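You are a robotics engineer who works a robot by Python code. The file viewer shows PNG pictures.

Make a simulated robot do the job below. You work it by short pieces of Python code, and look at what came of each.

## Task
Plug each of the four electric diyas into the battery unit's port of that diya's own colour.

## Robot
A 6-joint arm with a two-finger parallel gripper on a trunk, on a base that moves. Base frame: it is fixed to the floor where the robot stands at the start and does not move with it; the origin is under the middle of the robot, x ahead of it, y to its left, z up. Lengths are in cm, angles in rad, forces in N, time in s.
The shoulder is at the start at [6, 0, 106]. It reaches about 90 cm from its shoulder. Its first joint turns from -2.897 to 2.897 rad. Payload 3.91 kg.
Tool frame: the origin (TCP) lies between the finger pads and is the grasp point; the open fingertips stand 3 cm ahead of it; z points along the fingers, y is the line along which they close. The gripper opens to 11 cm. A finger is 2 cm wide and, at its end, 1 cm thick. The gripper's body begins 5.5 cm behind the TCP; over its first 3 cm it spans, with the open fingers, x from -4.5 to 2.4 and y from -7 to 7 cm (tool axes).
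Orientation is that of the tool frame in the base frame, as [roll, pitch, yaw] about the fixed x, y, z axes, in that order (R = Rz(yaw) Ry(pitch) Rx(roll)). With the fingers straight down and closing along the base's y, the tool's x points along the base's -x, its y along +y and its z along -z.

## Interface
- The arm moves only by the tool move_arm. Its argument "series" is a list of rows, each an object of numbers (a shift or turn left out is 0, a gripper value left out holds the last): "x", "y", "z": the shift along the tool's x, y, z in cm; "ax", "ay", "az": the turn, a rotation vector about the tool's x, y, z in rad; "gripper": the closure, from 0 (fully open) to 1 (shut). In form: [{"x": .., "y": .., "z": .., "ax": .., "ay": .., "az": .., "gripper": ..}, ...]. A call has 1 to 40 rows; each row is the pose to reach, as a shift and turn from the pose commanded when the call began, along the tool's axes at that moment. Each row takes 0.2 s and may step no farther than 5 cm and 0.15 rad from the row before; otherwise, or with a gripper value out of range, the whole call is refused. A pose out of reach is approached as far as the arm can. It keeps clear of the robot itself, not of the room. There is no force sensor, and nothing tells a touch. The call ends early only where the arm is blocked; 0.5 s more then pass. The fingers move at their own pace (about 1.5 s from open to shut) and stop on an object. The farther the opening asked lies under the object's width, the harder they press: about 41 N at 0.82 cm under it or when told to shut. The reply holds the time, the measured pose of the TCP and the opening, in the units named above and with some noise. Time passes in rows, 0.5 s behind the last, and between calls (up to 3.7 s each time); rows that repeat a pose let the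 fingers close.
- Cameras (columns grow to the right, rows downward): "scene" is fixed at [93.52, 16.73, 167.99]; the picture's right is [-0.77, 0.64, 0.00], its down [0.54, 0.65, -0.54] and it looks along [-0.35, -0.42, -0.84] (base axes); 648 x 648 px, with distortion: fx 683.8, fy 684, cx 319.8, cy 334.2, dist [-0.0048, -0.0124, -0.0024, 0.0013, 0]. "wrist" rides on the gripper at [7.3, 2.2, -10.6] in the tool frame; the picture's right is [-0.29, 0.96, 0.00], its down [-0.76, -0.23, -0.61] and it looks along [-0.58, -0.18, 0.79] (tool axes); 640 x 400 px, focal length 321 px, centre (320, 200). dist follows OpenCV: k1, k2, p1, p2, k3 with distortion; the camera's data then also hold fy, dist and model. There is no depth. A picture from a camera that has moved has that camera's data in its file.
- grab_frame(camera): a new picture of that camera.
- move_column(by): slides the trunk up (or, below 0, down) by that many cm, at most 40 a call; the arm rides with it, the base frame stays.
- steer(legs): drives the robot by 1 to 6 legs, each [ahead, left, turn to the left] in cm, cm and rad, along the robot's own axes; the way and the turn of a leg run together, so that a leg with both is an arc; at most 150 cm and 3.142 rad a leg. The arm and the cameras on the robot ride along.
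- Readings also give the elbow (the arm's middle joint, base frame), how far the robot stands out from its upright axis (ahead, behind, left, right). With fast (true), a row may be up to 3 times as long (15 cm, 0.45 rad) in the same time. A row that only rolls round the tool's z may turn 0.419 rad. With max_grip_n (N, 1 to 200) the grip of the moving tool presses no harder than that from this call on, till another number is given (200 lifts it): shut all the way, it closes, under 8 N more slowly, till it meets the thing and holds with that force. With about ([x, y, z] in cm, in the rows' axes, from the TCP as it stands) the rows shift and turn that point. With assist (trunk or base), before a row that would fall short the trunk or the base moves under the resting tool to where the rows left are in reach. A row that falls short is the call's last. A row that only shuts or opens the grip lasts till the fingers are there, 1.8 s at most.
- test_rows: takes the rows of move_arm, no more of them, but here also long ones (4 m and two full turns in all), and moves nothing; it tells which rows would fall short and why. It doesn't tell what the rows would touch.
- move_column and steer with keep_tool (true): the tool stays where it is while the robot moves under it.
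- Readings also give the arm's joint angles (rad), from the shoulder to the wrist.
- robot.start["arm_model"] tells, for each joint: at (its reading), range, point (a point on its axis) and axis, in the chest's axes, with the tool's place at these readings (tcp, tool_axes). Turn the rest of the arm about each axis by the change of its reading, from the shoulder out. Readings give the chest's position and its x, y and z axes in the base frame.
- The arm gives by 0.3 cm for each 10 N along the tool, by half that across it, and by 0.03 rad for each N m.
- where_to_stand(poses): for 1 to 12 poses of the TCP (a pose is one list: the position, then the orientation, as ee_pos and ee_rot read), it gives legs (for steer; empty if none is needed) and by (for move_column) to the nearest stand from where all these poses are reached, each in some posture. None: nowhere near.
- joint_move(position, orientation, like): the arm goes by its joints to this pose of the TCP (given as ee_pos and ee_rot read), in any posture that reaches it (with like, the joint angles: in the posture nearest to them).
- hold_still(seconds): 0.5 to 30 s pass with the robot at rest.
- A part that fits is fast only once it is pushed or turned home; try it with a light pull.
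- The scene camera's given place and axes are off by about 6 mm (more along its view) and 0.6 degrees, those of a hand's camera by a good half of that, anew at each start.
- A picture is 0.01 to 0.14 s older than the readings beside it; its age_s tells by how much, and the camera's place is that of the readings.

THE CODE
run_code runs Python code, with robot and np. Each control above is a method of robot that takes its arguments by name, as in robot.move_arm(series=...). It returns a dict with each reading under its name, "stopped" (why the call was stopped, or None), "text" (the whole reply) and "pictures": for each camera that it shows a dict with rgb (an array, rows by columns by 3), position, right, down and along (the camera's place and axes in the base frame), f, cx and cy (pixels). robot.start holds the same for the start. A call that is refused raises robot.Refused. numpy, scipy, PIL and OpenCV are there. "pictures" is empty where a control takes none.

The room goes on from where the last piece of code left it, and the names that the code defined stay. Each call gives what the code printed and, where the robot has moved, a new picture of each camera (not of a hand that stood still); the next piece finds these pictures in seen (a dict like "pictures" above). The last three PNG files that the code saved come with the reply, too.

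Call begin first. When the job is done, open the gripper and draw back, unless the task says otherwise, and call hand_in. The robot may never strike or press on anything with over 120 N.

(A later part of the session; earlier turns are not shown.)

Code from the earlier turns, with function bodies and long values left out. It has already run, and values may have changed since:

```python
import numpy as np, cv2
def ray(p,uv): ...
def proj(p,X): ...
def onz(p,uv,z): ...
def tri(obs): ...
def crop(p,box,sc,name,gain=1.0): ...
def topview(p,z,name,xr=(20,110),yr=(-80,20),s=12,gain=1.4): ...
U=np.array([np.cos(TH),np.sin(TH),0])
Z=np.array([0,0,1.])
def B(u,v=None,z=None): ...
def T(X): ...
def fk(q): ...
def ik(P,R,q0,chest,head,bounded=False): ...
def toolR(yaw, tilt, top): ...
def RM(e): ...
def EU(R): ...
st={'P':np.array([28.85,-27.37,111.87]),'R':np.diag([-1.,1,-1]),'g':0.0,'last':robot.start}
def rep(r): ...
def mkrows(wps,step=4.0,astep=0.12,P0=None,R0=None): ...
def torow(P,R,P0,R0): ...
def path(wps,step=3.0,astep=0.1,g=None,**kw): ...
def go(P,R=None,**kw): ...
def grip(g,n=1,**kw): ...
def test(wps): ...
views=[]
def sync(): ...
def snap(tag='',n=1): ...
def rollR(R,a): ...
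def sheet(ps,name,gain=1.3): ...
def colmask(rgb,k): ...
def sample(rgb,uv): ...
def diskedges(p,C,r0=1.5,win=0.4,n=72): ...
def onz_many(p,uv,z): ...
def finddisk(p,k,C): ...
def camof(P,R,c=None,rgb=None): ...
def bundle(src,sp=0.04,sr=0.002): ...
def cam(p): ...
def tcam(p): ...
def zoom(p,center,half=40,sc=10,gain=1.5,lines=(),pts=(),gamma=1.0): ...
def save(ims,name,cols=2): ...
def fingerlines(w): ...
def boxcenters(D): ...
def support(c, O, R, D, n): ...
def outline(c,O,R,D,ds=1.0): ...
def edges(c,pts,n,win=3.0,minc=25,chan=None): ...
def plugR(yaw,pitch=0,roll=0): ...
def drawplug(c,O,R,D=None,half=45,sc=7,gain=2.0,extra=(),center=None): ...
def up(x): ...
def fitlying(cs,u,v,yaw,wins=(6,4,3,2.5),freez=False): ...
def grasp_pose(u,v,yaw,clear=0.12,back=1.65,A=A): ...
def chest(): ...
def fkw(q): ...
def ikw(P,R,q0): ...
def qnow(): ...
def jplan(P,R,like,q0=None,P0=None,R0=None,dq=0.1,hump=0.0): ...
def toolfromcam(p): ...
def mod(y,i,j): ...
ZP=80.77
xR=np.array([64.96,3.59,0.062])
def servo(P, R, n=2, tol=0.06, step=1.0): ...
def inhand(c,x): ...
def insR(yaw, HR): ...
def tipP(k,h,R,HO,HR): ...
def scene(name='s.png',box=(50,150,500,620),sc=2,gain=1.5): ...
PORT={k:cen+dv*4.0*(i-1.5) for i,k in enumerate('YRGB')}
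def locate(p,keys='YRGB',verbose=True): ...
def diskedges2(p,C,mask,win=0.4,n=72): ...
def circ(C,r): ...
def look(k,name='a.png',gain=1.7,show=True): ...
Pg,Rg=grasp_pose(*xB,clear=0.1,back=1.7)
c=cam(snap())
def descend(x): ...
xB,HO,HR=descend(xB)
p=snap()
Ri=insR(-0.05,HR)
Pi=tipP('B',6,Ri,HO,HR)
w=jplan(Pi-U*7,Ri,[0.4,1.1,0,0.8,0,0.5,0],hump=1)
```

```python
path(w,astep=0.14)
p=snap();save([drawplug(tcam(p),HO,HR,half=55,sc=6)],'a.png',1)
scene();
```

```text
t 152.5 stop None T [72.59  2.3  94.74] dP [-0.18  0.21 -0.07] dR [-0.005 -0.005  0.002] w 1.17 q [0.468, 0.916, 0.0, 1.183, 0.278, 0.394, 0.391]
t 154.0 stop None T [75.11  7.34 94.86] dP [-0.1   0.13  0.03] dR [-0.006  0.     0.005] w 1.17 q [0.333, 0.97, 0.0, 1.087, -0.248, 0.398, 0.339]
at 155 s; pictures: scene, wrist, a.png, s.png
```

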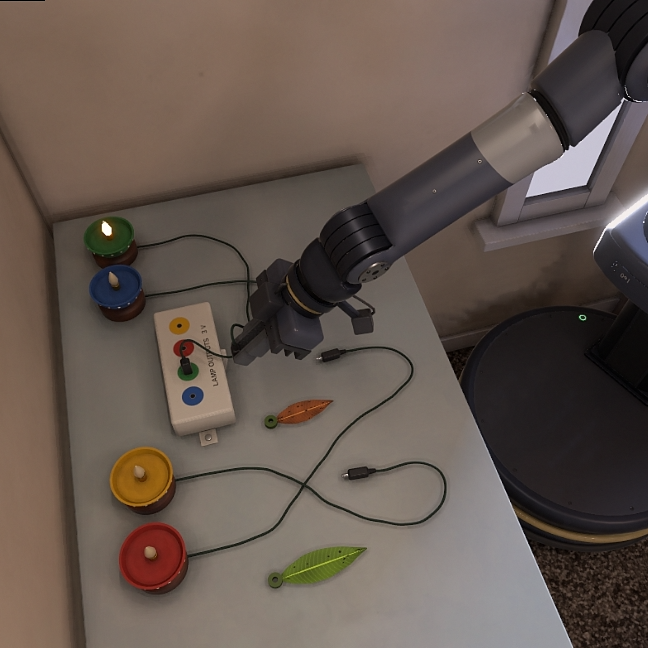

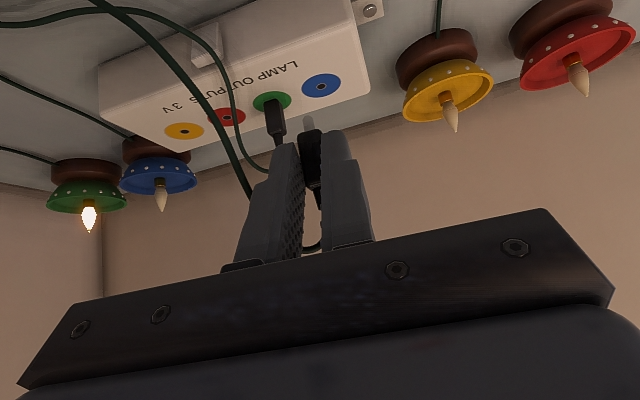

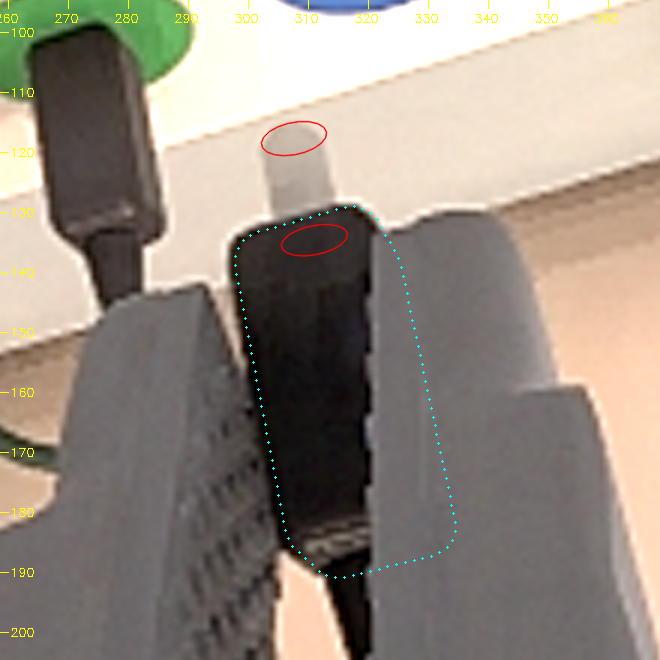

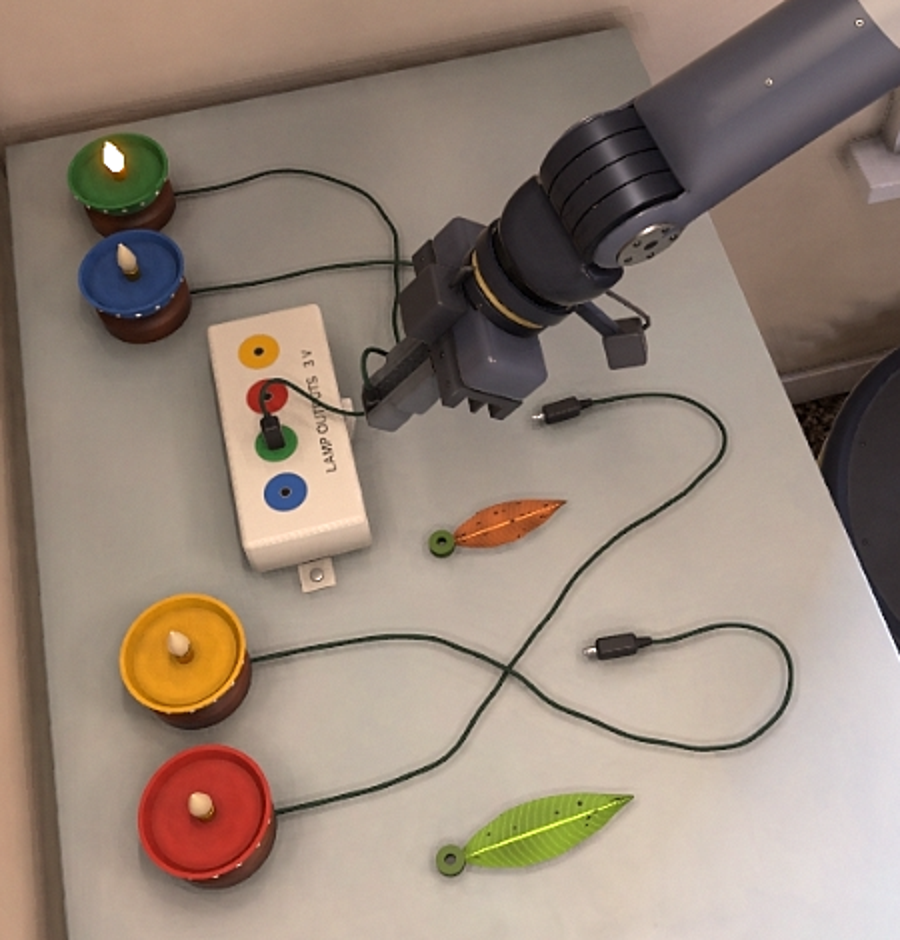

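```python
AIM=np.array([-0.07,0.035])
go(tipP('B',2.5,Ri,HO,HR)-U*1.0,Ri,step=1.2)
go(tipP('B',1.5,Ri,HO,HR),Ri,step=0.6)
def align(k,h,**kw):
    d,c=look(k,show=False)
    go(st['P']+B(AIM[0]-d[0],AIM[1]-d[1],h-d[2]),step=0.25)
align('B',0.7);align('B',0.25)
d,c=look('B')
```

```text
t 156.1 stop None T [80.96  7.34 91.42] dP [-0.25  0.14  0.09] dR [-0.005 -0.002  0.001] w 1.17 q [0.344, 1.18, 0.0, 0.778, -0.187, 0.494, 0.269]
t 157.2 stop None T [82.11  7.37 90.34] dP [-0.1   0.16  0.01] dR [-0.005 -0.002  0.001] w 1.17 q [0.346, 1.229, 0.0, 0.712, -0.178, 0.513, 0.258]
loc {'Y': 72, 'R': 63, 'G': 49, 'B': 72} shift [ 0.027  0.026 -0.019] [-0.002 -0.001 -0.001 -0.026] med 0.07
tip-port [-0.051  0.119  1.466] axis [ 0.002 -0.007 -1.   ] ee [82.108  7.422 90.31 ]
t 158.9 stop None T [82.06  7.18 89.55] dP [-0.13  0.05 -0.01] dR [-0.005 -0.002  0.001] w 1.17 q [0.347, 1.241, 0.0, 0.71, -0.182, 0.501, 0.262]
loc {'Y': 72, 'R': 64, 'G': 50, 'B': 68} shift [0.106 0.105 0.034] [-0.001 -0.001 -0.001 -0.023] med 0.07
tip-port [-0.07   0.052  0.645] axis [ 0.003 -0.007 -1.   ] ee [81.985  7.211 89.45 ]
t 160.0 stop None T [82.05  7.29 89.13] dP [-0.14  0.18 -0.04] dR [-0.005 -0.002  0.001] w 1.17 q [0.346, 1.244, 0.0, 0.716, -0.187, 0.492, 0.267]
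loc {'Y': 72, 'R': 63, 'G': 50, 'B': 65} shift [ 0.052  0.042 -0.025] [-0.002 -0.001 -0.002 -0.01 ] med 0.08
tip-port [-0.108  0.063  0.288] axis [ 0.003 -0.007 -1.   ] ee [82.055  7.298 89.16 ]
at 161 s; pictures: scene, wrist, a.png
```

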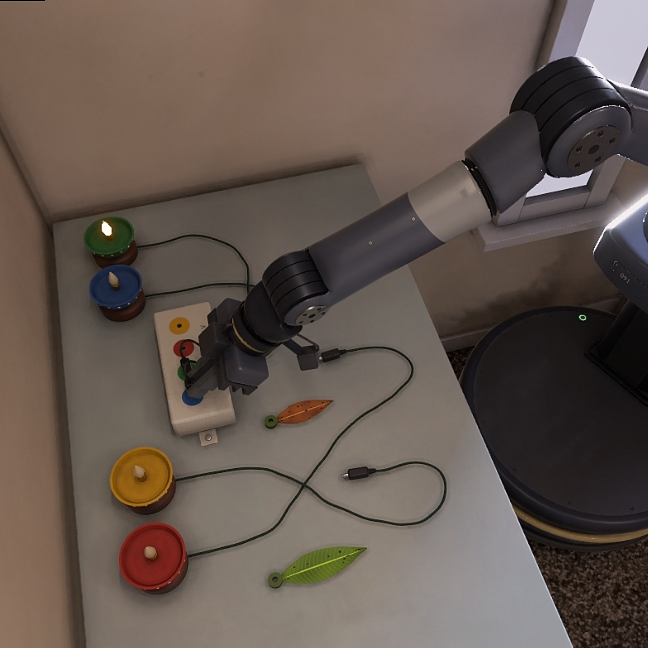

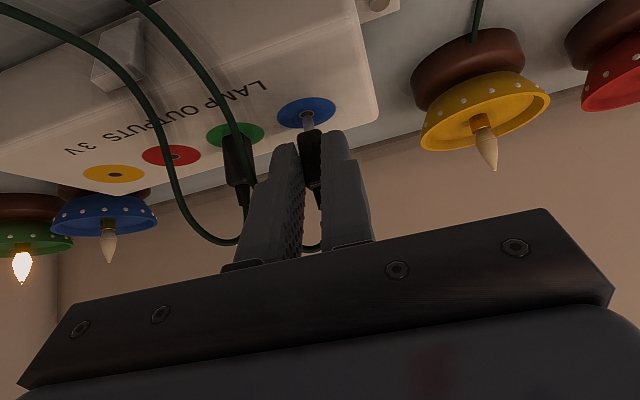

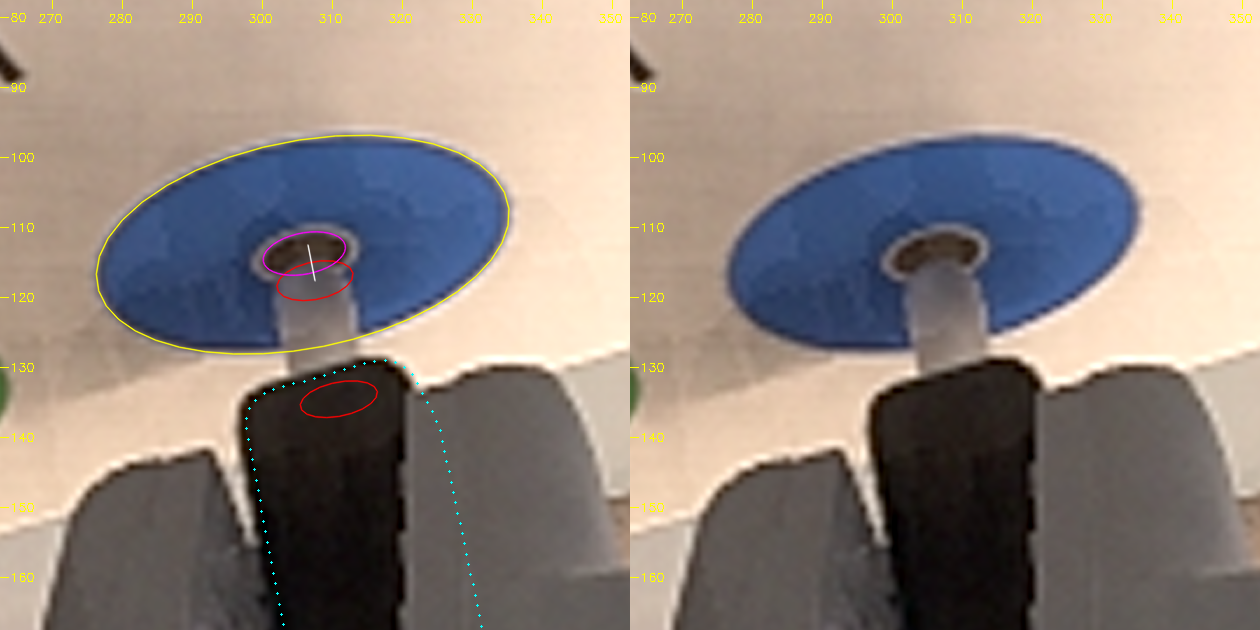

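```python
go(st['P']+B(0.05,-0.03,-0.35),step=0.12)
d,c=look('B',show=False)
go(st['P']+B(0.03,0,-0.35),step=0.12)
d,c=look('B','a.png')
```

```text
t 161.4 stop None T [82.23  7.31 88.93] dP [-0.01  0.23  0.11] dR [-0.004 -0.007  0.001] w 1.17 q [0.347, 1.253, 0.0, 0.71, -0.183, 0.483, 0.264]
loc {'Y': 72, 'R': 62, 'G': 49, 'B': 63} shift [ 0.053  0.007 -0.122] [-0.001 -0.001 -0.001 -0.007] med 0.07
tip-port [ 0.092  0.027 -0.017] axis [ 0.009 -0.006 -1.   ] ee [82.221  7.32  88.92 ]
t 162.5 stop None T [82.18  7.21 88.64] dP [-0.09  0.14  0.17] dR [-0.003 -0.01   0.002] w 1.17 q [0.347, 1.255, 0.0, 0.712, -0.188, 0.476, 0.269]
loc {'Y': 72, 'R': 62, 'G': 47, 'B': 49} shift [ 0.019  0.046 -0.034] [-0.003  0.    -0.002 -0.021] med 0.08
tip-port [ 0.096  0.028 -0.152] axis [ 0.011 -0.006 -1.   ] ee [82.182  7.214 88.64 ]
at 163 s; pictures: scene, wrist, a.png
```

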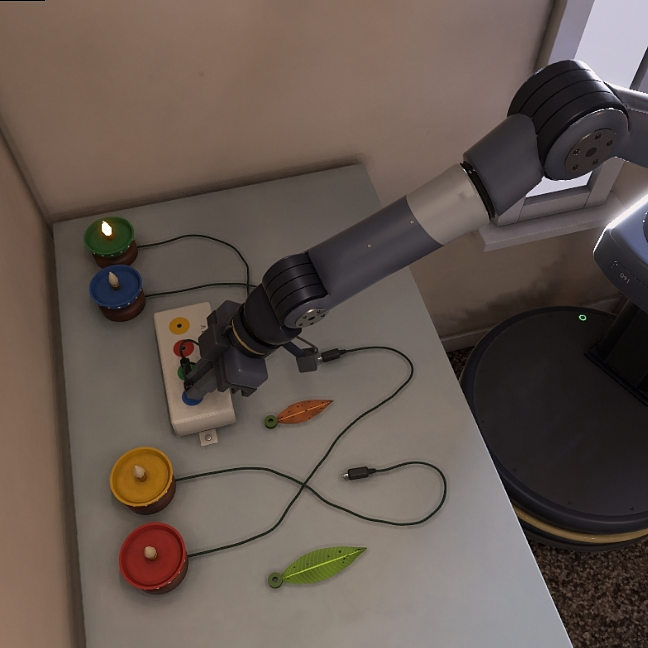

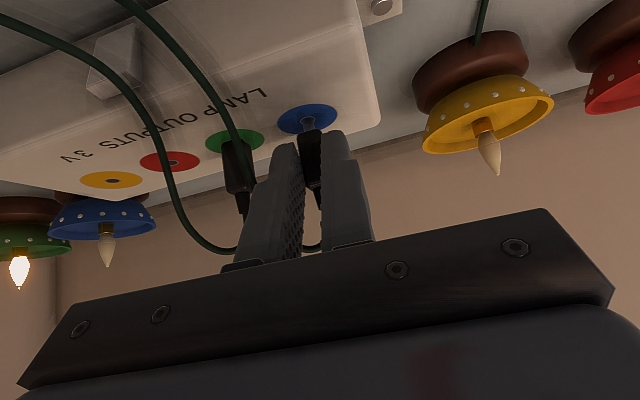

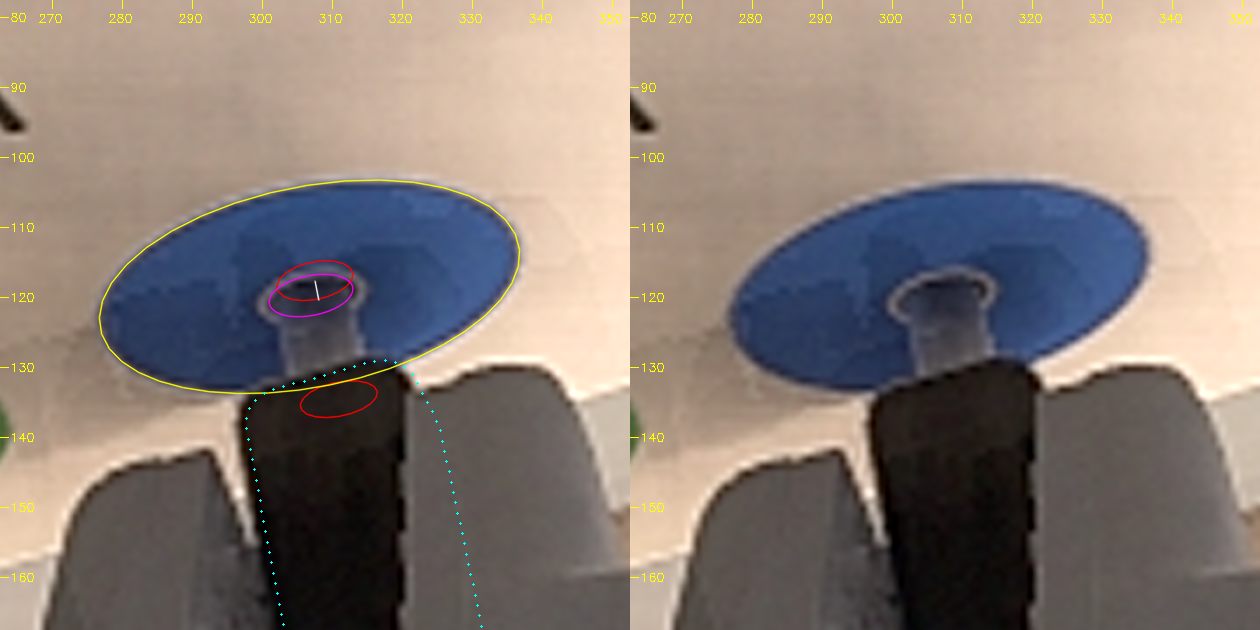

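```python
go(st['P']+B(0.1,0,-0.3),step=0.12)
d,c=look('B',show=False)
go(st['P']+B(0.04,0,-0.3),step=0.12)
d,c=look('B','a.png')
```

```text
t 163.8 stop None T [82.2   7.35 88.41] dP [-0.17  0.28  0.24] dR [-0.004 -0.008 -0.001] w 1.17 q [0.347, 1.262, 0.0, 0.705, -0.187, 0.48, 0.267]
loc {'Y': 72, 'R': 62, 'G': 49, 'B': 42} shift [ 0.102 -0.041 -0.033] [-0.002 -0.    -0.002 -0.02 ] med 0.07
tip-port [ 0.116  0.029 -0.336] axis [ 0.01  -0.006 -1.   ] ee [82.191  7.361 88.4  ]
t 165.2 stop None T [82.18  7.34 88.42] dP [-0.23  0.27  0.55] dR [-0.004 -0.008 -0.001] w 1.17 q [0.347, 1.265, 0.0, 0.702, -0.187, 0.48, 0.267]
loc {'Y': 72, 'R': 62, 'G': 48, 'B': 41} shift [ 0.035  0.006 -0.067] [-0.002 -0.    -0.002 -0.029] med 0.07
tip-port [ 0.123  0.029 -0.448] axis [ 0.009 -0.006 -1.   ] ee [82.177  7.344 88.4  ]
at 166 s; pictures: scene, wrist, a.png
```

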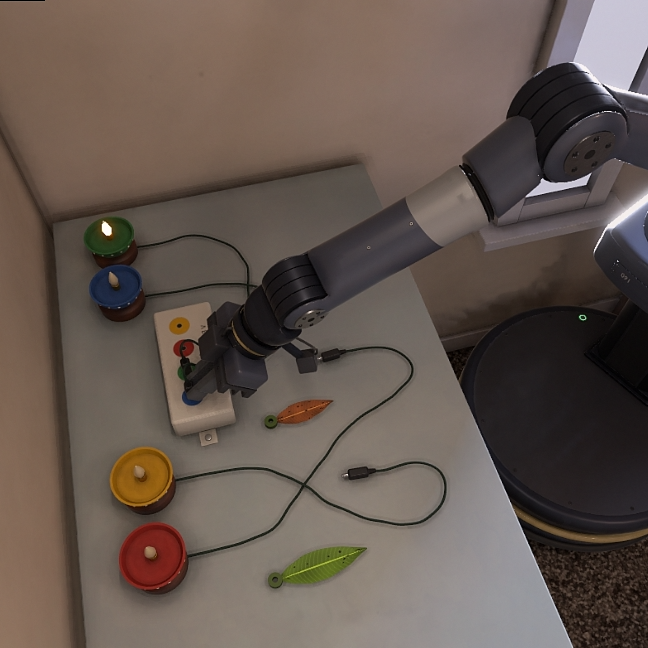

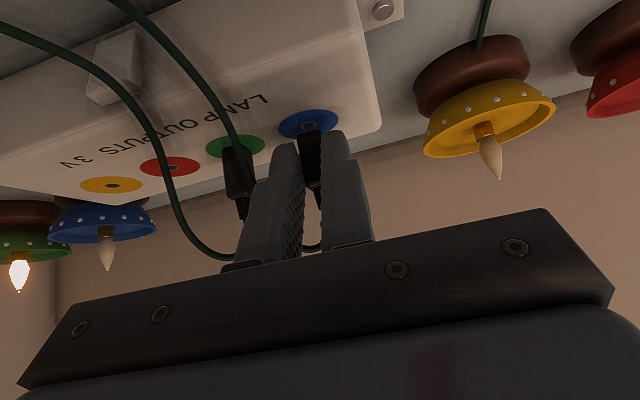

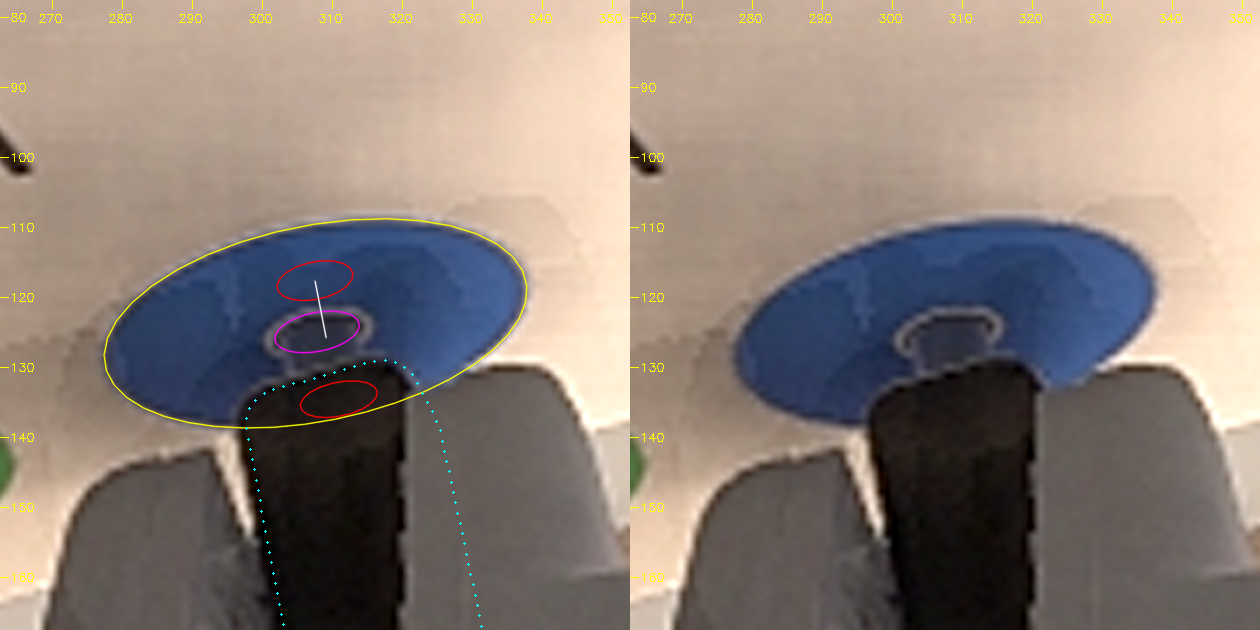

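```python
def pushhome(k,steps=(0.25,0.22,0.17,0.15,0.15),maxlag=1.0):
    prev=None
    for s_ in steps:
        go(st['P']+B(0.12*s_,0,-s_),step=0.1)
        d,c=look(k,show=False)
        lag=views[-1]['P'][2]-st['P'][2]
        if prev is not None and prev-d[2]<0.02 and d[2]<-0.75: print('stopped advancing');break
        if lag>maxlag: print('lag limit');break
        prev=d[2]
    return look(k,'a.png')
go(st['P']+B(0,0.05,0))
d,c=pushhome('B')
```

```text
t 166.1 stop None T [82.18  7.36 88.4 ] dP [-0.23  0.23  0.53] dR [-0.004 -0.007  0.   ] w 1.17 q [0.347, 1.265, 0.0, 0.7, -0.188, 0.48, 0.269]
t 167.1 stop None T [82.17  7.29 87.99] dP [-0.27  0.17  0.37] dR [-0.004 -0.008  0.003] w 1.17 q [0.347, 1.271, 0.0, 0.702, -0.188, 0.475, 0.269]
loc {'Y': 72, 'R': 62, 'G': 48, 'B': 27} shift [0.108 0.013 0.036] [-0.002 -0.    -0.002 -0.038] med 0.08
tip-port [ 0.113  0.034 -0.788] axis [ 0.008 -0.006 -1.   ] ee [82.176  7.299 87.99 ]
t 168.4 stop None T [82.15  7.26 87.95] dP [-0.32  0.14  0.55] dR [-0.004 -0.007  0.002] w 1.17 q [0.347, 1.274, 0.0, 0.698, -0.187, 0.476, 0.269]
loc {'Y': 72, 'R': 60, 'G': 38} shift [ 0.037  0.078 -0.026] [-0.001 -0.001 -0.    -0.014] med 0.07
tip-port [ 0.064  0.067 -0.869] axis [ 0.007 -0.006 -1.   ] ee [82.148  7.264 87.95 ]
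t 169.4 stop None T [82.14  7.27 87.95] dP [-0.34  0.15  0.72] dR [-0.007 -0.007  0.   ] w 1.17 q [0.346, 1.276, 0.0, 0.695, -0.192, 0.478, 0.272]
loc {'Y': 72, 'R': 61, 'G': 45, 'B': 21} shift [ 0.092  0.051 -0.045] [-0.001 -0.001 -0.002 -0.044] med 0.08
tip-port [ 0.12   0.035 -0.89 ] axis [ 0.009 -0.008 -1.   ] ee [82.144  7.273 87.95 ]
t 170.4 stop None T [82.14  7.27 87.94] dP [-0.36  0.15  0.86] dR [-0.007 -0.011  0.   ] w 1.17 q [0.346, 1.276, 0.0, 0.696, -0.195, 0.473, 0.278]
loc {'Y': 72, 'R': 60, 'G': 40} shift [ 0.083  0.091 -0.041] [-0.001 -0.001 -0.    -0.012] med 0.06
tip-port [ 0.076  0.066 -0.876] axis [ 0.011 -0.008 -1.   ] ee [82.144  7.273 87.94 ]
stopped advancing
loc {'Y': 72, 'R': 60, 'G': 46, 'B': 18} shift [ 0.136  0.056 -0.058] [-0.001 -0.001 -0.002 -0.04 ] med 0.08
tip-port [ 0.125  0.036 -0.894] axis [ 0.011 -0.008 -1.   ] ee [82.139  7.282 87.94 ]
at 171 s; pictures: scene, wrist, a.png
```

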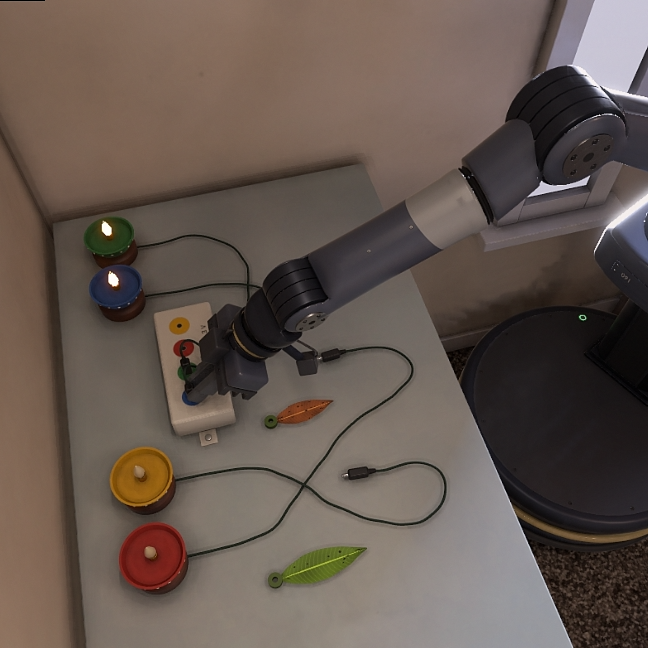

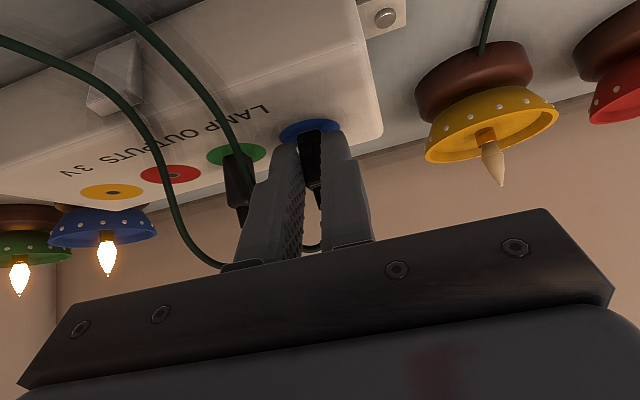

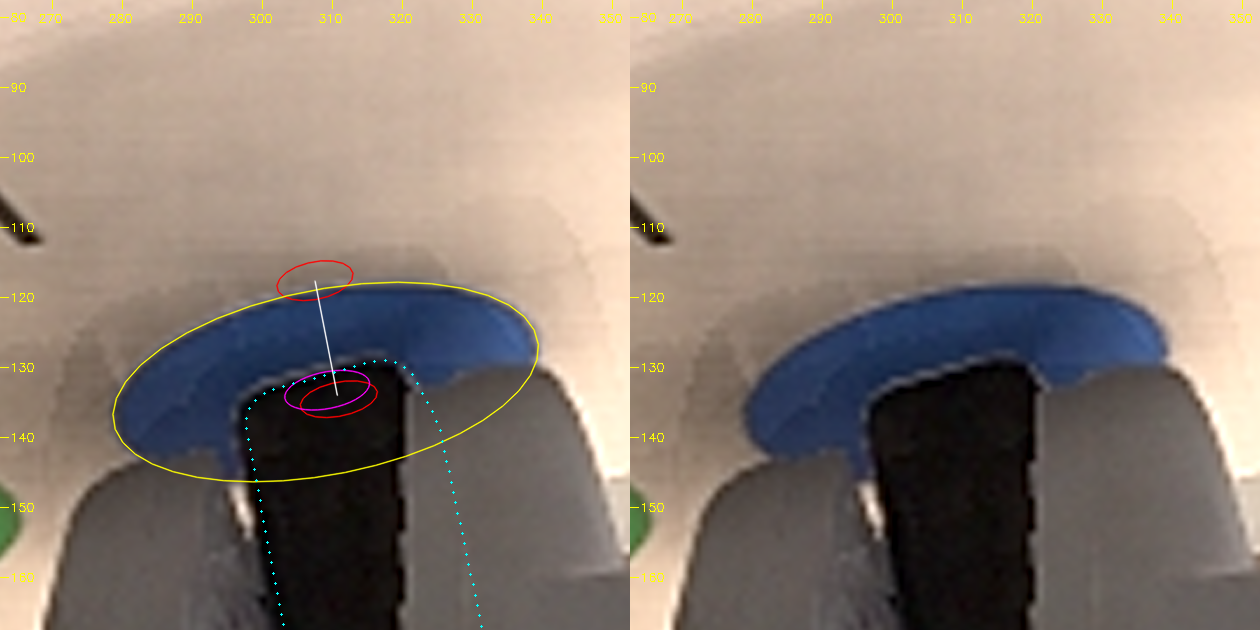

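```python
go(st['P']+B(-0.25,0,0.85),step=0.2)
d,c=look('B',show=False)
go(st['P']+B(0,0,0.17),step=0.1)
d,c=look('B',show=False)
go(st['P']+B(0,0,-0.15),step=0.1)
grip(0.81)
go(st['P']+B(-2.2,0,1.2),step=0.5)
p=snap();c=locate(p)
save([drawplug(c,PORT['B']+Z*0.02,st['R']@HR,half=60,sc=6,gain=1.8)],'a.png',1)
scene(box=(120,270,340,440),sc=5);
```

```text
t 172.6 stop None T [82.15  7.28 87.95] dP [-0.1   0.15  0.02] dR [-0.007 -0.006 -0.003] w 1.17 q [0.346, 1.271, 0.0, 0.702, -0.195, 0.478, 0.278]
loc {'Y': 72, 'R': 60, 'G': 38} shift [ 0.073  0.064 -0.032] [-0.001 -0.    -0.    -0.012] med 0.07
tip-port [ 0.063  0.072 -0.869] axis [ 0.005 -0.008 -1.   ] ee [82.162  7.281 87.95 ]
t 173.7 stop None T [82.15  7.28 87.95] dP [-0.1   0.15 -0.15] dR [-0.007 -0.007  0.   ] w 1.17 q [0.346, 1.267, 0.0, 0.707, -0.197, 0.473, 0.278]
loc {'Y': 72, 'R': 60, 'G': 38} shift [ 0.082  0.06  -0.035] [-0.001 -0.     0.    -0.012] med 0.06
tip-port [ 0.067  0.07  -0.87 ] axis [ 0.006 -0.008 -1.   ] ee [82.149  7.286 87.95 ]
t 174.9 stop None T [82.13  7.28 87.95] dP [-0.12  0.15  0.  ] dR [-0.006 -0.008  0.001] w 1.17 q [0.346, 1.269, 0.0, 0.709, -0.197, 0.469, 0.278]
t 175.5 stop None T [82.18  7.37 88.01] dP [-0.07  0.24  0.06] dR [-0.003 -0.001  0.001] w 2.06 q [0.346, 1.269, 0.0, 0.702, -0.187, 0.482, 0.269]
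t 177.1 stop None T [79.98  7.12 89.05] dP [-0.07 -0.01 -0.1 ] dR [-0.003 -0.001  0.001] w 2.06 q [0.344, 1.187, 0.0, 0.841, -0.211, 0.428, 0.297]
loc {'Y': 72, 'R': 65, 'G': 38, 'B': 47} shift [ 0.035  0.122 -0.091] [-0.001 -0.    -0.001 -0.036] med 0.07
at 178 s; pictures: scene, wrist, a.png, s.png
```

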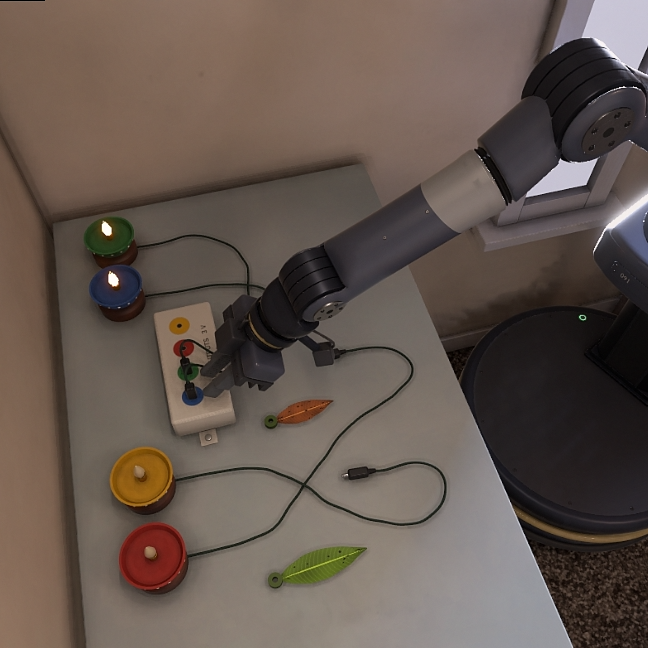

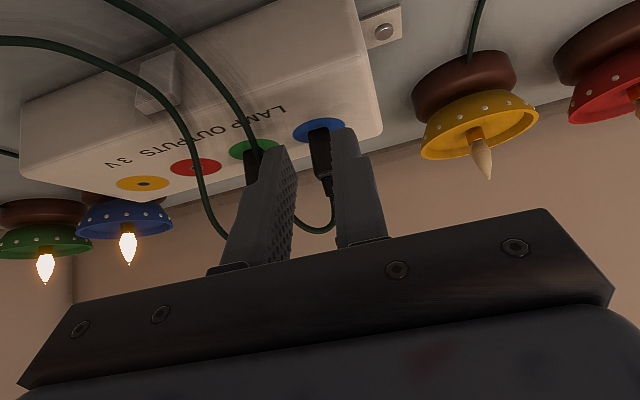

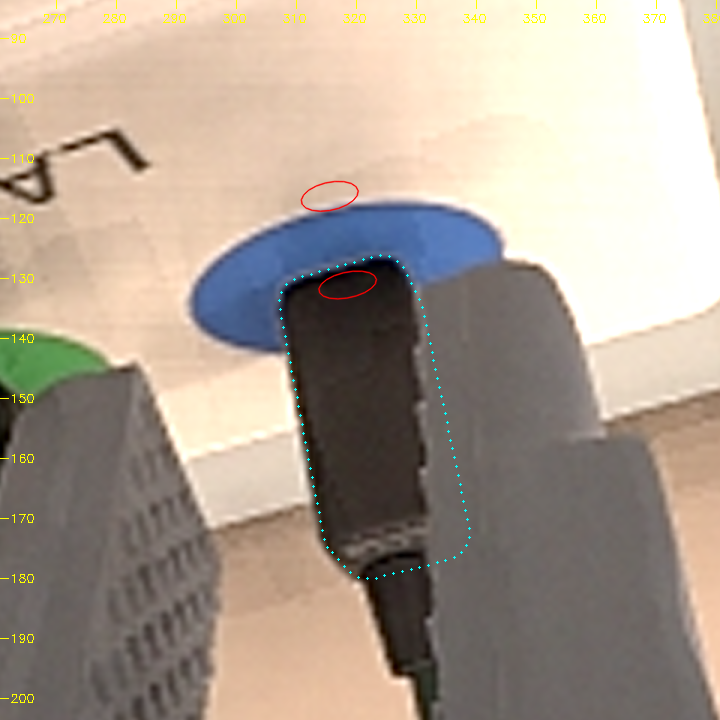

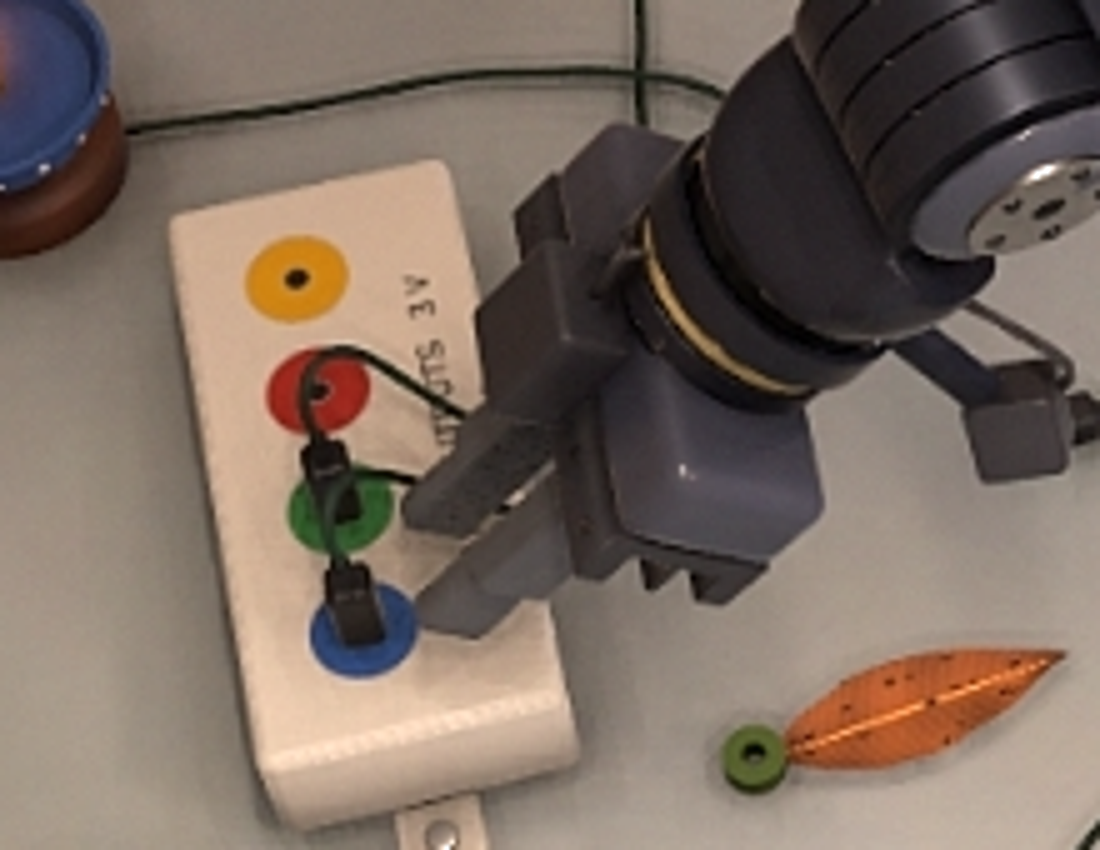

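```python
go(st['P']+B(-2.5,3,1.0),step=0.7)
go(st['P']+B(-3,2,3.0),step=1)
go(B(66,12,99),toolR(0.1,0.25,False))
scene()
P,R=grasp_pose(*xR)
for hd in [0,-0.6,-1.0,-1.4,-1.8]:
  for cz in (106,102):
    q,e=ik(P,R,np.array([0.4+hd,1,0,1.7,-2.8,0.45,-0.1]),np.array([0.08,0.05,cz]),hd)
    q2,e2=ik(tipP('R',-0.9,insR(0.1,HR),HO,HR),insR(0.1,HR),np.array([0.4+hd,1.2,0,0.7,0,0.45,0]),np.array([0.08,0.05,cz]),hd)
    print(hd,cz,q,round(e,3),q2,round(e2,3))
for dy in (0.062,-0.1,-0.2,-0.3):
    P,R=grasp_pose(xR[0],xR[1],dy);print(dy,ik(P,R,np.array([0.4,1,0,1.7,-2.8,0.45,-0.1]),np.array([0.08,0.05,106]),0))
```

```text
t 179.2 stop None T [77.41 10.32 90.11] dP [-0.15  0.2  -0.04] dR [-0.003  0.    -0.   ] w 2.06 q [0.29, 1.112, 0.0, 0.963, -0.323, 0.394, 0.449]
t 180.7 stop None T [74.4  12.3  93.12] dP [-0.16  0.17 -0.03] dR [-0.004 -0.001  0.001] w 2.06 q [0.246, 0.998, 0.0, 1.096, -0.401, 0.391, 0.553]
t 182.8 stop None T [65.8  12.06 98.98] dP [-0.2   0.06 -0.02] dR [-0.    -0.001  0.005] w 2.06 q [0.271, 0.838, 0.0, 1.059, -0.017, 0.993, 0.063]
0 106 [ 0.435  1.011  0.     1.701 -3.26   0.444  0.064] 0.0 [ 0.51   1.279  0.     0.688  0.248  0.498 -0.355] 0.0
0 102 [ 0.435  0.904  0.     1.728 -3.284  0.365  0.091] 0.0 [ 0.51   1.216  0.     0.69   0.223  0.558 -0.326] 0.0
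-0.6 106 [-0.252  1.008  0.     1.712 -3.104  0.45  -0.02 ] 0.0 [-0.145  1.259  0.     0.731  0.185  0.465 -0.259] 0.0
-0.6 102 [-0.252  0.9    0.     1.739 -3.097  0.37  -0.028] 0.0 [-0.145  1.195  0.     0.733  0.165  0.526 -0.236] 0.0
-1.0 106 [-0.704  1.018  0.     1.674 -3.006  0.425 -0.077] 0.0 [-0.579  1.285  0.     0.675  0.128  0.489 -0.18 ] 0.0
-1.0 102 [-0.704  0.913  0.     1.701 -2.977  0.348 -0.108] 0.0 [-0.579  1.222  0.     0.676  0.115  0.551 -0.165] 0.0
-1.4 106 [-1.138  1.038  0.     1.607 -2.92   0.382 -0.137] 0.0 [-1.005  1.345  0.     0.548  0.083  0.554 -0.117] 0.0
-1.4 102 [-1.138  0.937  0.     1.633 -2.869  0.309 -0.191] 0.0 [-1.005  1.283  0.     0.55   0.076  0.613 -0.109] 0.0
-1.8 106 [-1.55   1.065  0.     1.522 -2.855  0.328 -0.195] 0.0 [-1.418  1.444  0.     0.338  0.058  0.664 -0.083] 0.0
-1.8 102 [-1.55   0.968  0.     1.548 -2.78   0.26  -0.273] 0.0 [-1.418  1.384  0.     0.34   0.054  0.721 -0.078] 0.0
0.062 (array([ 0.435,  1.011,  0.   ,  1.701, -3.26 ,  0.444,  0.064]), np.float64(5.213870603262264e-14))
-0.1 (array([ 0.36 ,  1.012,  0.   ,  1.695, -2.836,  0.449, -0.166]), np.float64(2.2521746421251127e-14))
-0.2 (array([ 0.315,  1.017,  0.   ,  1.679, -2.581,  0.465, -0.304]), np.float64(2.2532361840561215e-14))
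-0.3 (array([ 0.272,  1.024,  0.   ,  1.654, -2.338,  0.491, -0.434]), np.float64(6.121318476258485e-13))
at 183 s; pictures: scene, wrist, s.png
```

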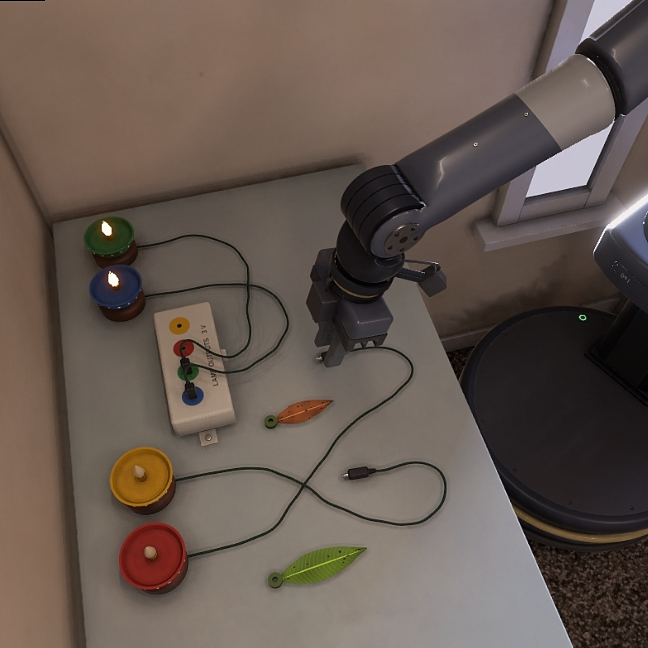

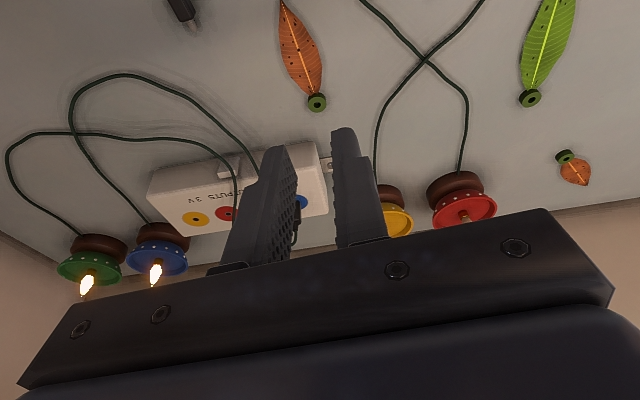

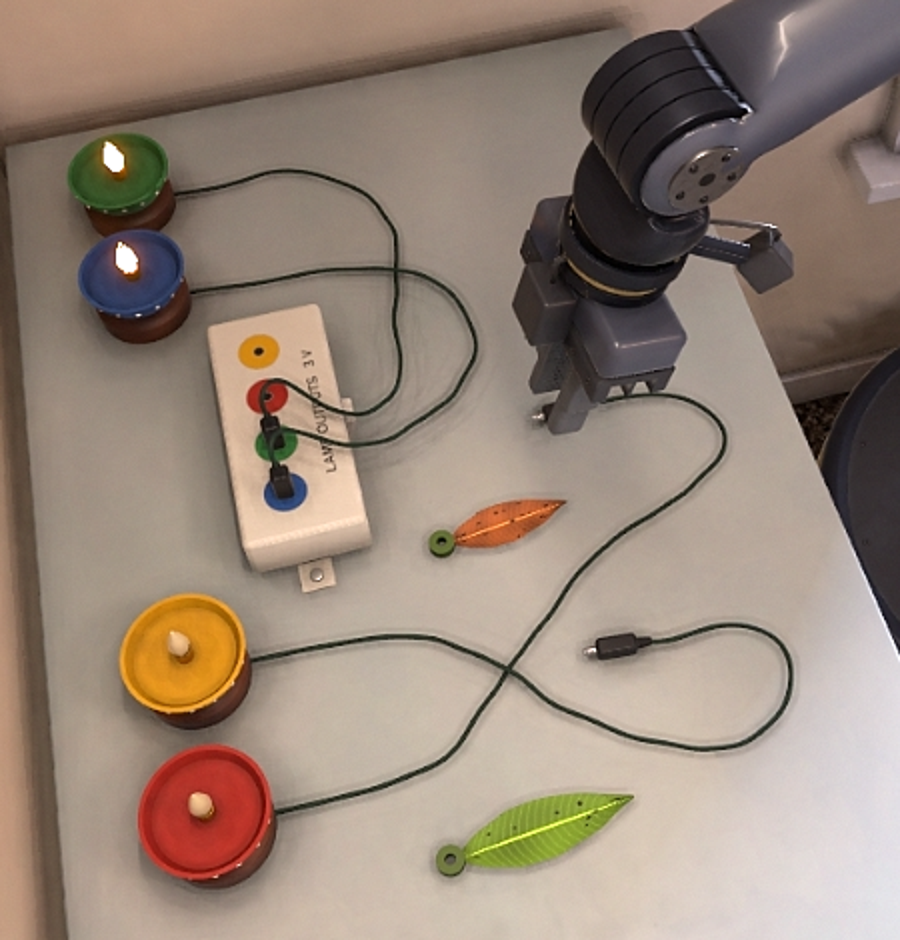

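```python
def skew_pose(x,yaw,**kw):
    # grasp pose for the plug as it will lie once the jaws have turned it about the grip point
    m=np.array(x[:2])-1.7*np.array([np.cos(x[2]),np.sin(x[2])]);f_=m+1.7*np.array([np.cos(yaw),np.sin(yaw)])
    return grasp_pose(f_[0],f_[1],yaw,**kw)
YR=-0.17
Pg,Rg=skew_pose(xR,YR,clear=0.1,back=1.7)
print(ikw(Pg,Rg,[0.3,1,0,1.6,-2.6,0.4,-0.3]))
w=jplan(Pg+Z*7,Rg,[0.3,0.9,0,1.6,-2.5,0.3,-0.4])
for P,R in w[::4]: print(T(P),T(R[:,2]),'wrist',T(P-20.5*R[:,2]))
path(w,astep=0.14,g=0.7)
c=cam(snap());xR=fitlying([c],*xR)[:3]
Pg,Rg=skew_pose(xR,YR,clear=0.1,back=1.7)
go(Pg+Z*1.5,Rg,step=1.5)
c=cam(snap());xR=fitlying([c],*xR)[:3]
save([drawplug(c,B(xR[0],xR[1],ZP),plugR(xR[2]),half=60,sc=6)],'a.png',1)
```

```text
[ 0.338  1.015  0.     1.69  -2.677  0.462 -0.25 ]
qa [ 0.272  0.846  0.     1.05  -0.017  0.996  0.067] qb [ 0.338  0.831  0.     1.728 -2.495  0.337 -0.448] min j6 0.34 max step 0.1
[65.827 11.67  98.637] [ 0.261 -0.056 -0.964] wrist [ 60.485  12.817 118.395]
[65.134 10.352 97.184] [ 0.341 -0.327 -0.881] wrist [ 58.153  17.058 115.255]
[64.441  9.033 95.732] [ 0.457 -0.486 -0.745] wrist [ 55.073  18.989 111.008]
[63.748  7.714 94.28 ] [ 0.592 -0.517 -0.618] wrist [ 51.606  18.311 106.949]
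[63.055  6.396 92.827] [ 0.711 -0.438 -0.549] wrist [ 48.47   15.379 104.089]
[62.362  5.077 91.375] [ 0.775 -0.291 -0.561] wrist [ 46.474  11.049 102.87 ]
[61.67   3.758 89.922] [ 0.755 -0.13  -0.643] wrist [ 46.192   6.415 103.099]
t 188.1 stop None T [61.97  4.72 90.76] dP [-0.22 -0.03 -0.25] dR [-0.004 -0.003  0.004] w 3.27 q [0.253, 0.845, 0.0, 1.717, -2.225, 0.504, -0.293]
t 189.1 stop None T [61.51  3.7  89.84] dP [-0.16 -0.06 -0.08] dR [-0.005 -0.008  0.004] w 3.27 q [0.337, 0.829, 0.0, 1.735, -2.519, 0.349, -0.428]
fit [64.85   3.669  0.062 80.77 ] med 0.16 104
t 190.9 stop None T [61.37  3.76 84.34] dP [-0.19 -0.07 -0.08] dR [-0.004 -0.004  0.001] w 3.27 q [0.335, 0.974, 0.0, 1.71, -2.658, 0.45, -0.272]
fit [64.804  3.559  0.058 80.77 ] med 0.16 132
at 191 s; pictures: scene, wrist, a.png
```

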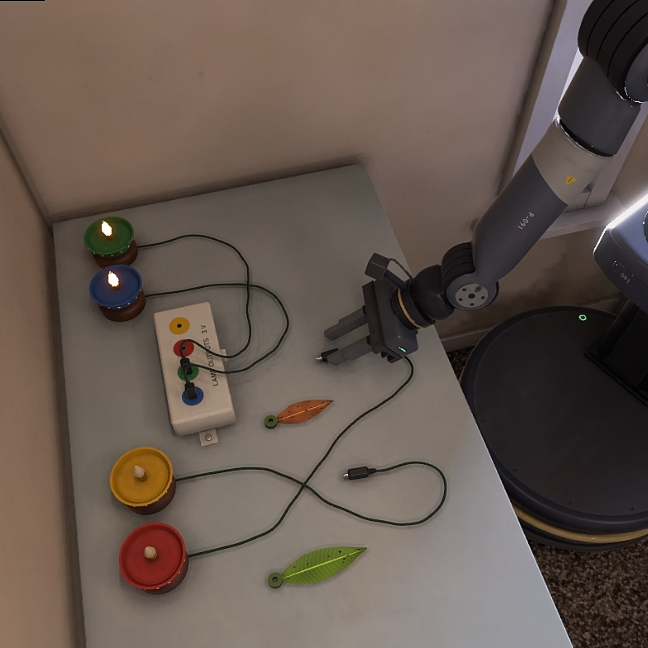

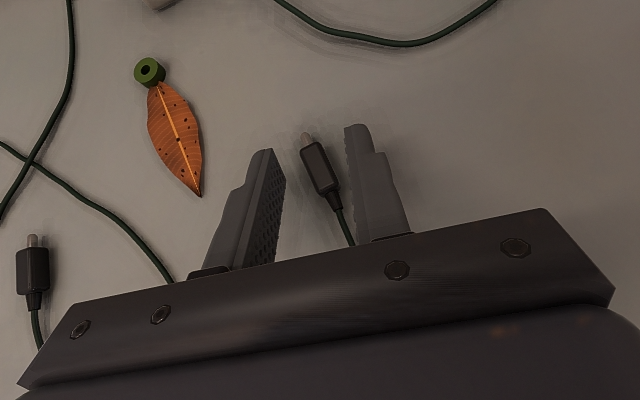

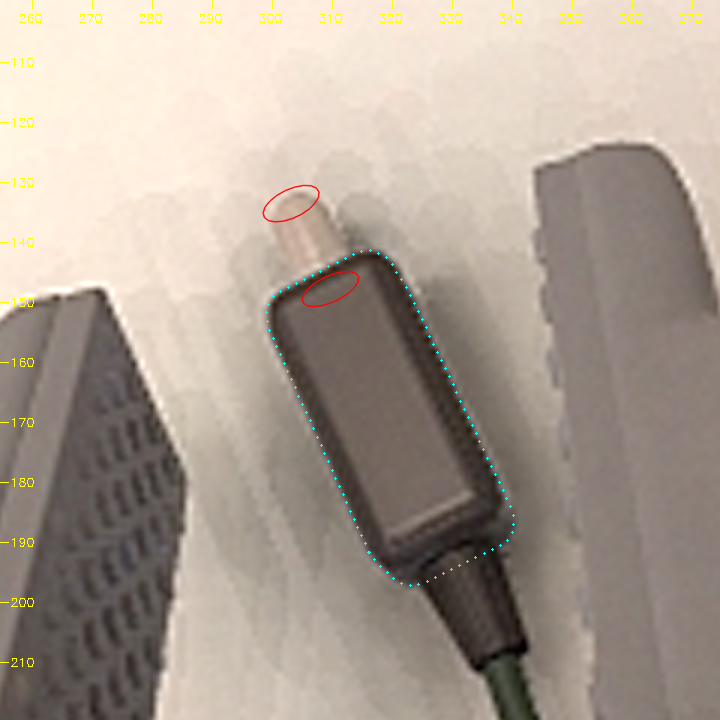

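```python
Pg,Rg=skew_pose(xR,YR,clear=0.1,back=1.75)
servo(Pg+Z*0.45,Rg,1,step=0.5);servo(Pg,Rg,1,step=0.2)
for g_ in (0.80,0.84,0.875,0.905): grip(g_)
im1=zoom(tcam(snap()),(312,155),55,6,2.0,gamma=0.8)
grip(0.76)
c=cam(snap())
m=np.array(xR[:2])-1.7*np.array([np.cos(xR[2]),np.sin(xR[2])]);f_=m+1.7*np.array([np.cos(YR),np.sin(YR)])
x4=fitlying([c],f_[0],f_[1],YR);HO,HR=inhand(c,x4)
print('HO',HO,'corner',(np.array([1,0,2.95])-HO)@HR,'axis',HR[:,0],'P',T(c['P']))
save([im1,drawplug(tcam(views[-1]),HO,HR,half=55,sc=6)],'a.png')
```

```text
t 192.3 stop None T [61.58  3.64 83.32] dP [-0.09 -0.17 -0.12] dR [-0.007 -0.008  0.005] w 3.27 q [0.337, 1.004, 0.0, 1.698, -2.677, 0.464, -0.255]
t 193.3 stop None T [61.58  3.73 82.89] dP [ 0.03 -0.18 -0.16] dR [-0.006  0.001  0.004] w 3.27 q [0.335, 1.009, 0.0, 1.695, -2.67, 0.459, -0.257]
t 193.8 stop None T [61.46  3.77 83.  ] dP [-0.08 -0.14 -0.05] dR [-0.006  0.001  0.006] w 2.19 q [0.335, 1.007, 0.0, 1.696, -2.672, 0.457, -0.258]
t 194.7 stop None T [61.51  3.79 82.97] dP [-0.04 -0.13 -0.08] dR [-0.001 -0.004  0.006] w 1.77 q [0.337, 1.009, 0.0, 1.696, -2.684, 0.464, -0.241]
t 195.3 stop None T [61.39  3.79 82.93] dP [-0.16 -0.12 -0.12] dR [-0.002 -0.003  0.006] w 1.39 q [0.333, 1.009, 0.0, 1.698, -2.679, 0.463, -0.244]
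t 195.9 stop None T [61.52  3.83 82.94] dP [-0.02 -0.08 -0.11] dR [-0.003 -0.003  0.005] w 1.23 q [0.335, 1.007, 0.0, 1.696, -2.679, 0.461, -0.248]
t 197.0 stop None T [61.51  3.98 82.83] dP [-0.04  0.07 -0.22] dR [-0.005 -0.003  0.005] w 2.63 q [0.333, 1.009, 0.0, 1.696, -2.677, 0.461, -0.248]
fit [64.952  3.321 -0.167 80.77 ] med 0.58 133
HO [0.634 0.005 3.972] corner [-0.545  0.003  0.939] axis [0.645 0.002 0.764] P [61.555  3.892 82.847]
at 198 s; pictures: scene, wrist, a.png
```

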